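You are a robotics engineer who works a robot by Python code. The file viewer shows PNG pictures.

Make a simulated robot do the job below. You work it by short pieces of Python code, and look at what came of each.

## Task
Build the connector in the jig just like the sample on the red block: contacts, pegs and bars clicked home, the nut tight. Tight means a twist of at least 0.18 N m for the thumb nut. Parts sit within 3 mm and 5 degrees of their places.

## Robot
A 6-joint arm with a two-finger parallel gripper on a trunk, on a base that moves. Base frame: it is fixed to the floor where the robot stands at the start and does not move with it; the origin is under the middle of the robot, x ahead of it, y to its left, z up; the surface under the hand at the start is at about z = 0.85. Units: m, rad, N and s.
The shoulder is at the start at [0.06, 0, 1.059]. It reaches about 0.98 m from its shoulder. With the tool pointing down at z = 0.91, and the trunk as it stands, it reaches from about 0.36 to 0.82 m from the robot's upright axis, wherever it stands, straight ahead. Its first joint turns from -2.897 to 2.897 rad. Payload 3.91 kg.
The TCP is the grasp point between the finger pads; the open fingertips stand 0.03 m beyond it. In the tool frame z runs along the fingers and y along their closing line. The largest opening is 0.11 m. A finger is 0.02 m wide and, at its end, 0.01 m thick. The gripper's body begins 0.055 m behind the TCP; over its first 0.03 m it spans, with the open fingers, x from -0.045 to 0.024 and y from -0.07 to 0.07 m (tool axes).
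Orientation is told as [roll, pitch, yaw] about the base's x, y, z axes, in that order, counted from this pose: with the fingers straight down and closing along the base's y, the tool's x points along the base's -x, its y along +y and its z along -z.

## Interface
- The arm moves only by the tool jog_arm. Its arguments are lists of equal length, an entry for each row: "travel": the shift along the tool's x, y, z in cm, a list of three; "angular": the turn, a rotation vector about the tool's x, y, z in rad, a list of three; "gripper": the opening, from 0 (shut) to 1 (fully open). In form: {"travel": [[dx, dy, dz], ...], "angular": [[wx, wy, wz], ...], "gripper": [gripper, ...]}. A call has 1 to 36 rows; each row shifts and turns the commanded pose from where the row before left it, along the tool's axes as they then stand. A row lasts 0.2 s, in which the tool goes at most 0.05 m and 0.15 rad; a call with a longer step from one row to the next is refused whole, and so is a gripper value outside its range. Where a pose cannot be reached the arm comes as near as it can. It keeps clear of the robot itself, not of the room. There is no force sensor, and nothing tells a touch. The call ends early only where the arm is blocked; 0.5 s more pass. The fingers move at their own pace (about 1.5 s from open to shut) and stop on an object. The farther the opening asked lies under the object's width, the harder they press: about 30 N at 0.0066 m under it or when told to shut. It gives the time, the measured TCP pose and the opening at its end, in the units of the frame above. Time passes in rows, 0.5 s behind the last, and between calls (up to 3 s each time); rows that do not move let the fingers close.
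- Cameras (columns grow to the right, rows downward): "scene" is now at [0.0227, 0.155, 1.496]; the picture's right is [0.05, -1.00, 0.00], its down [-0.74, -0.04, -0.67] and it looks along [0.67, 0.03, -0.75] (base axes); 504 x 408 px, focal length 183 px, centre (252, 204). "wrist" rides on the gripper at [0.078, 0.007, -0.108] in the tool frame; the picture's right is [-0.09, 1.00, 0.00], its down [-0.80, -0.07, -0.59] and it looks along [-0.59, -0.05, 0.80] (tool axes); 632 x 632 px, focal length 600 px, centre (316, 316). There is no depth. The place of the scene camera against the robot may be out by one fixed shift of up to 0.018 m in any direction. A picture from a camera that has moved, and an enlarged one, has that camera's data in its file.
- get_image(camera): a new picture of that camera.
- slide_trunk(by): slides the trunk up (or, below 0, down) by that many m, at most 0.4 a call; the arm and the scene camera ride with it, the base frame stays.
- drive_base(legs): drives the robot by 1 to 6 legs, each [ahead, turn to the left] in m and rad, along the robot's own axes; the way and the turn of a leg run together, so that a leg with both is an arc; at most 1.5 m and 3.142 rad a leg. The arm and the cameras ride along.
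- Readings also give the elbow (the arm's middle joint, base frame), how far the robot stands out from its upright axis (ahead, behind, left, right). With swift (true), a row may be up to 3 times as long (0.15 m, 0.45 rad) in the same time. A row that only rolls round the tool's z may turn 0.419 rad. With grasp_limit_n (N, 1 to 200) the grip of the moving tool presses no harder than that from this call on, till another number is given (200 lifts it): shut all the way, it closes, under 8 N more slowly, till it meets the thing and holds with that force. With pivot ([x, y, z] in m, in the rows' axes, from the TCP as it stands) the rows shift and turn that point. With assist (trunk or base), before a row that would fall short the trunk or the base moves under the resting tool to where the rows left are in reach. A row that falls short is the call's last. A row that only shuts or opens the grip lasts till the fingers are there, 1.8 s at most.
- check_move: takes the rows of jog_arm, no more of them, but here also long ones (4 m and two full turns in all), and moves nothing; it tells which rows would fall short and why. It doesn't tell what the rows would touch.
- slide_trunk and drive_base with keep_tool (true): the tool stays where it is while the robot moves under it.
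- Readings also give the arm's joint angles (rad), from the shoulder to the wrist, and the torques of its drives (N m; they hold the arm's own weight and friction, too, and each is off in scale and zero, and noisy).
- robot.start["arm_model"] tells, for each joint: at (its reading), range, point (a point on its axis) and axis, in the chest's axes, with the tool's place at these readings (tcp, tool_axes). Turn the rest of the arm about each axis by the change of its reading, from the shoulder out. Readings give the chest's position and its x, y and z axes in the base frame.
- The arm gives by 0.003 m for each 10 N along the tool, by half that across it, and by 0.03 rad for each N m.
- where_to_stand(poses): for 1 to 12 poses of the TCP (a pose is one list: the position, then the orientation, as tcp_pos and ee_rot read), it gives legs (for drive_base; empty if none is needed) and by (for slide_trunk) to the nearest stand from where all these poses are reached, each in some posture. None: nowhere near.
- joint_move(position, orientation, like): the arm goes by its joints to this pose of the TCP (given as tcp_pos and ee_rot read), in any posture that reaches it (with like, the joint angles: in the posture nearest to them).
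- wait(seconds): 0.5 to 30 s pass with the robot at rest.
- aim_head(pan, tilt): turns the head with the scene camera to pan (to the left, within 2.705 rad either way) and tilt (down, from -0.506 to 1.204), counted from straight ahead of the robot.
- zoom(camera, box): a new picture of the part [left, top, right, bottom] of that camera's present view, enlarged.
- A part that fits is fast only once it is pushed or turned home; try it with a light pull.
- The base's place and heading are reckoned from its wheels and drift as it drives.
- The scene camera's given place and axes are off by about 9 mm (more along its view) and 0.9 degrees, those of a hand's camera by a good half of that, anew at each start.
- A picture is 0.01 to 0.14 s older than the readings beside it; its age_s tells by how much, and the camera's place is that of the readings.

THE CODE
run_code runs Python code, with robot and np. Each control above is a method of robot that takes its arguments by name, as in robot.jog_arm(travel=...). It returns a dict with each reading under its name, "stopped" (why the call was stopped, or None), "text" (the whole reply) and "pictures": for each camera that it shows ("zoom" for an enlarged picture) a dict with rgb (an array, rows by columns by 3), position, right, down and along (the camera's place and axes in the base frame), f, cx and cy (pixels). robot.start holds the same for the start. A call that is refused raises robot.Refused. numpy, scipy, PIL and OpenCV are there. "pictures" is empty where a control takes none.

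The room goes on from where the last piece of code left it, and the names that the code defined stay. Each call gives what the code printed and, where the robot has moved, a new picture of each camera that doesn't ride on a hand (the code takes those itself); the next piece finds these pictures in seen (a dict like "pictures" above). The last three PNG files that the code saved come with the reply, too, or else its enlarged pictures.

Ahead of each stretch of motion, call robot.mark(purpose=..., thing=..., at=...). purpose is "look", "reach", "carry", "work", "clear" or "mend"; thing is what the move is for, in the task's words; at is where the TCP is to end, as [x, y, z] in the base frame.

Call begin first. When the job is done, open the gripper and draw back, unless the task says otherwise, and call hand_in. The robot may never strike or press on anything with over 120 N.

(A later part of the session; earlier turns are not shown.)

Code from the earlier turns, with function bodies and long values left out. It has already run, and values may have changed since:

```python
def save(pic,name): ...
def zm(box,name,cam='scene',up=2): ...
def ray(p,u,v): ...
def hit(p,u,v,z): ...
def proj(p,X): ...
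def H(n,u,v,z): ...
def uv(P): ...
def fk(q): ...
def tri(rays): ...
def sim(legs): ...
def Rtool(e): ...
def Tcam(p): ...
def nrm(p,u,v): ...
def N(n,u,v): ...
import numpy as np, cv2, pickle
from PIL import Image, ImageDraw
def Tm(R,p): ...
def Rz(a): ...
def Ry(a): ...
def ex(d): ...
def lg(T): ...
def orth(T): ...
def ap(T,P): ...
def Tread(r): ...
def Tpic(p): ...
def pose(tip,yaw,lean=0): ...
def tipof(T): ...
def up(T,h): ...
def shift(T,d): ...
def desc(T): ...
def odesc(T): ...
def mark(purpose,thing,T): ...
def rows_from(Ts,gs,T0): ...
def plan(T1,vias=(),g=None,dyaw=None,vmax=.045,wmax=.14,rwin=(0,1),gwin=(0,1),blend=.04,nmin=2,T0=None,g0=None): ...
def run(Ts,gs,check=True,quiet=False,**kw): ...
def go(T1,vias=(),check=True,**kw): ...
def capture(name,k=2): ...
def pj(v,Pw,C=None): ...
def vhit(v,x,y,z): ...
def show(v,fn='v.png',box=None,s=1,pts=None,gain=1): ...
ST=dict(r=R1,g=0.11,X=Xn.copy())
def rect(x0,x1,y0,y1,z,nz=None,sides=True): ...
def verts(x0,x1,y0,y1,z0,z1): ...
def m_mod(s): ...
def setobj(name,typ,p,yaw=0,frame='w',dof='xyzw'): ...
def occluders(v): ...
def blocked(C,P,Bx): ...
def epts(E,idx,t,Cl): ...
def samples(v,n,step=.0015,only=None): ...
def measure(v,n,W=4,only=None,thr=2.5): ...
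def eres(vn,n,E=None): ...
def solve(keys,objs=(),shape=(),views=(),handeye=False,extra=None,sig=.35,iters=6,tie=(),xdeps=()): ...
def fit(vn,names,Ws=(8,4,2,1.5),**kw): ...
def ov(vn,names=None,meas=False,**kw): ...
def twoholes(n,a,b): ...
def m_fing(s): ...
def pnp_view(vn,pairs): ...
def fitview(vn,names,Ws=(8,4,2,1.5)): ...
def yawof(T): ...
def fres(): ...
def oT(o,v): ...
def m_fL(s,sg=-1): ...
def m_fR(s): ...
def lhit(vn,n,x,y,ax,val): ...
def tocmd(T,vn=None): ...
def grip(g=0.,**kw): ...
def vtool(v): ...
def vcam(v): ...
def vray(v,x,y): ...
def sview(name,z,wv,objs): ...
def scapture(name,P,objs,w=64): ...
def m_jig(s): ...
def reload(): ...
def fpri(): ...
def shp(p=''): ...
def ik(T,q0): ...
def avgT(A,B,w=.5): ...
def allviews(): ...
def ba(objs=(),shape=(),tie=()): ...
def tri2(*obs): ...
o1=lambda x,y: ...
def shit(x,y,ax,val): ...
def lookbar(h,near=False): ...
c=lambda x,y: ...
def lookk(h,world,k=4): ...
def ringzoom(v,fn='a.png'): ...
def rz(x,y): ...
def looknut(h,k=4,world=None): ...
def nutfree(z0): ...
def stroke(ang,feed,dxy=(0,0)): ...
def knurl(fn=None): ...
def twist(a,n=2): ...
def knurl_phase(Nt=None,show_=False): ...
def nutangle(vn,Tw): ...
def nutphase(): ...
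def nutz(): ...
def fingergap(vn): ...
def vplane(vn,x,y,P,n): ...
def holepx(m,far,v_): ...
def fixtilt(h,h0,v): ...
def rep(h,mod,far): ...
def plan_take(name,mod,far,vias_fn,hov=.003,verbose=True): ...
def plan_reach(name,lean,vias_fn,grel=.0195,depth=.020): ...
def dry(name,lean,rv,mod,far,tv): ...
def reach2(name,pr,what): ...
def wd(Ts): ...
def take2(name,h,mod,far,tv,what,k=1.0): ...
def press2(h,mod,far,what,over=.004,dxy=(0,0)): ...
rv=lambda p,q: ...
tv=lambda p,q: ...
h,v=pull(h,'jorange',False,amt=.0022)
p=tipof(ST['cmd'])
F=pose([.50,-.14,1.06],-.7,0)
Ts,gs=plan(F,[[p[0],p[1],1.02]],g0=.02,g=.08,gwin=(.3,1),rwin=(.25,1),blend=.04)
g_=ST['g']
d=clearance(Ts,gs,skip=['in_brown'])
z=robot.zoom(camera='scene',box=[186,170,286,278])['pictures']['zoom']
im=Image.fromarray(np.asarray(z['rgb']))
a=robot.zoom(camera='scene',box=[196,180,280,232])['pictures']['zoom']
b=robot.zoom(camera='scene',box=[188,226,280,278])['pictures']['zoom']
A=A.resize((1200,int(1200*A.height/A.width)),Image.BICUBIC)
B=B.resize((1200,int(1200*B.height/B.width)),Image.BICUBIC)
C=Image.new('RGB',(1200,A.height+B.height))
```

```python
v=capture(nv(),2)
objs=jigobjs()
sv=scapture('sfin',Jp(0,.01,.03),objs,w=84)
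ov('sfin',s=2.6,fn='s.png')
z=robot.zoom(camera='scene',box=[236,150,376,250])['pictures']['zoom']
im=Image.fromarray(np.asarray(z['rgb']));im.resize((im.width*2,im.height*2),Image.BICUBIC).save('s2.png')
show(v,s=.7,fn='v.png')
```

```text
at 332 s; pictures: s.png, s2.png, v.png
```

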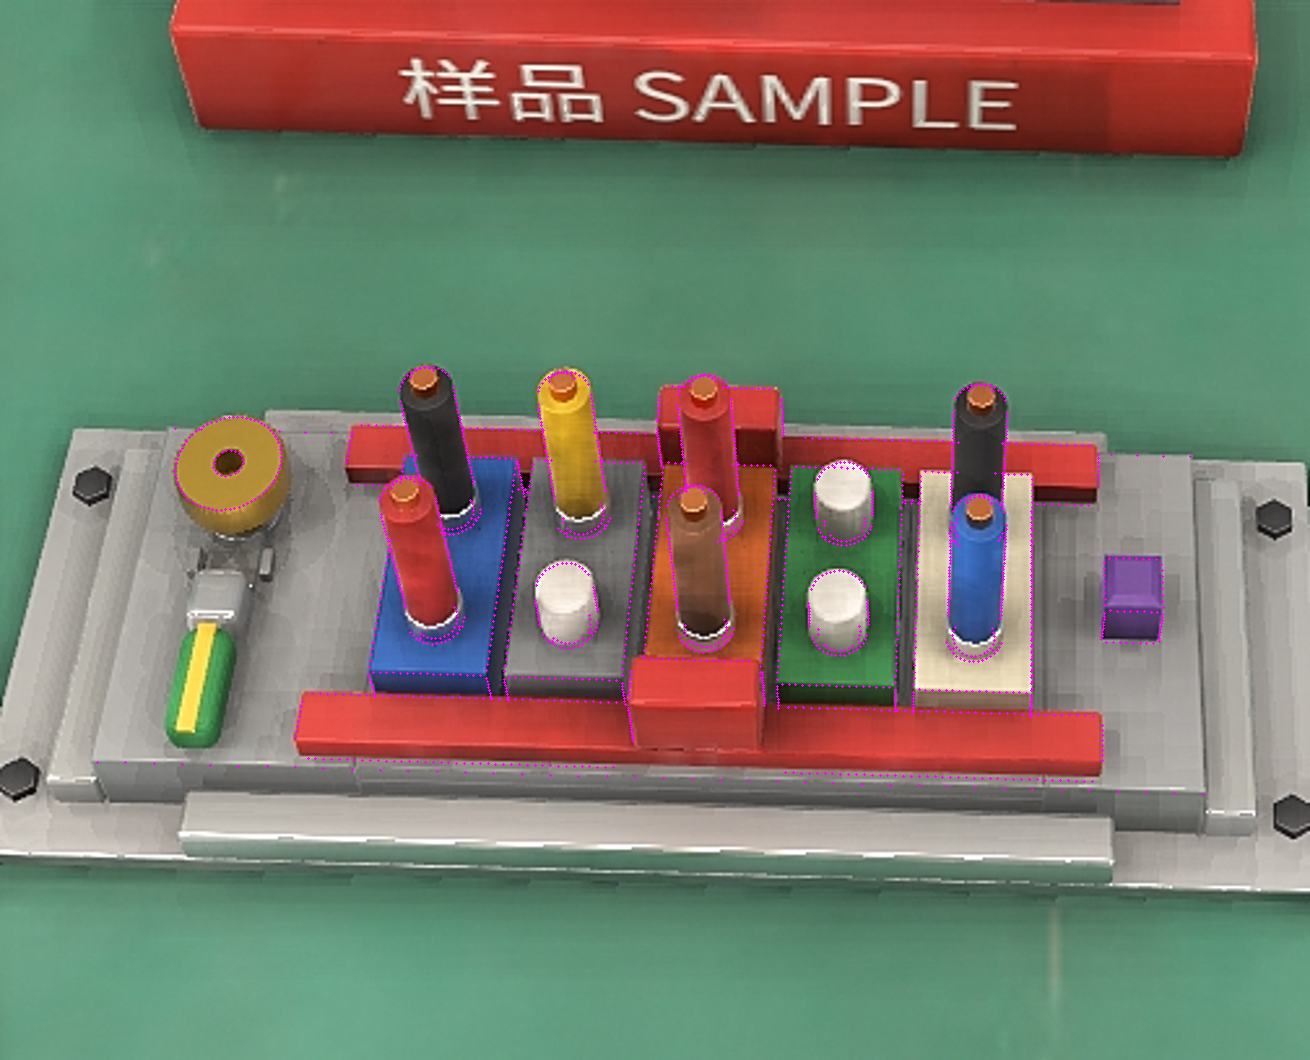

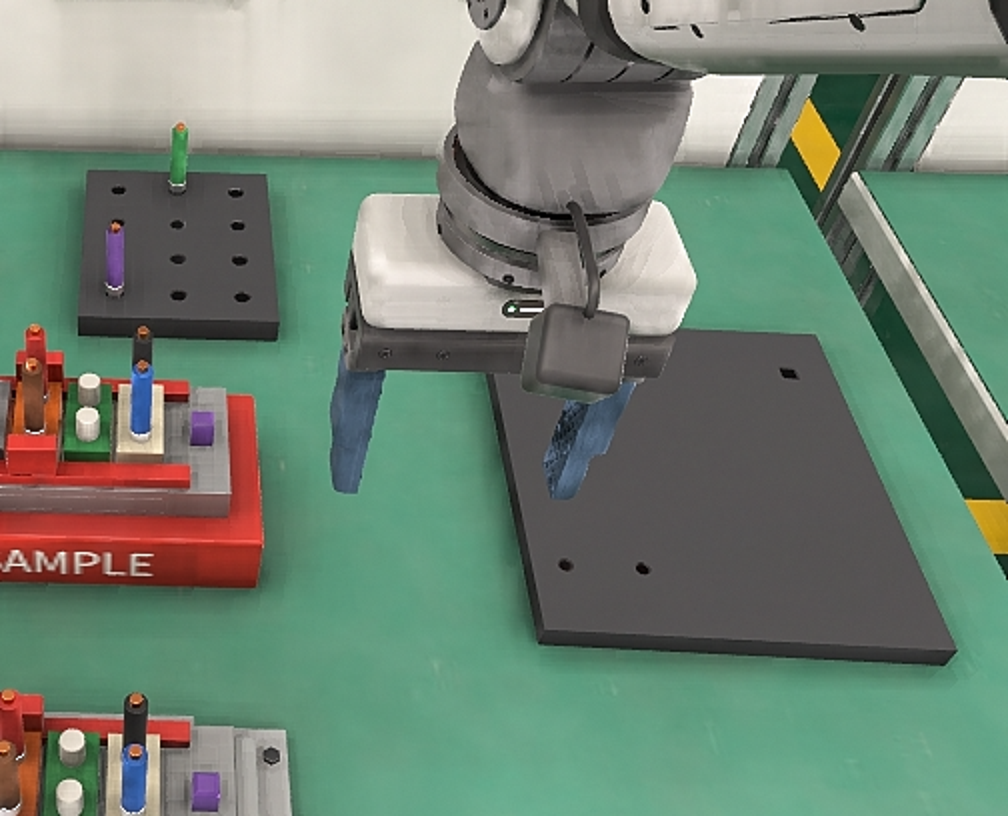

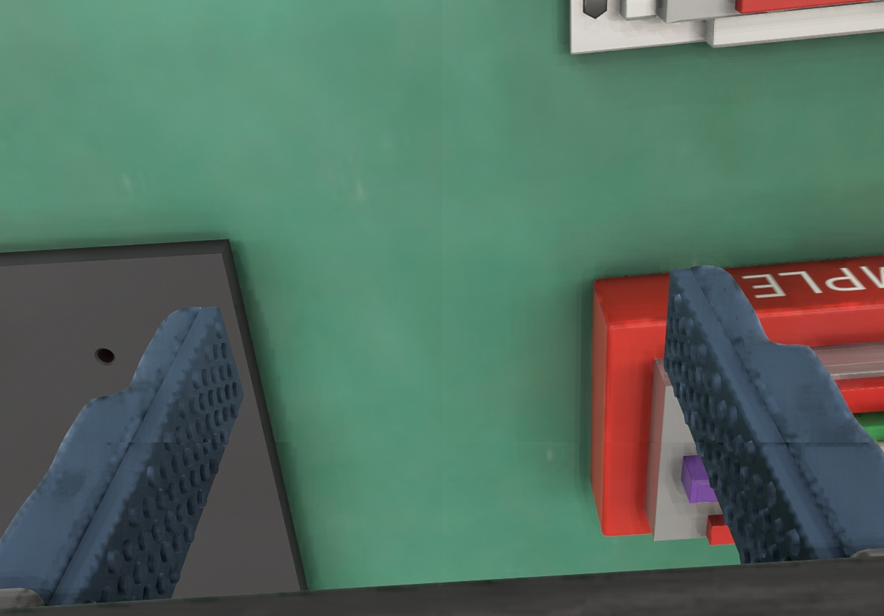

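Request:
hand_in()

```text
Handed in.
```

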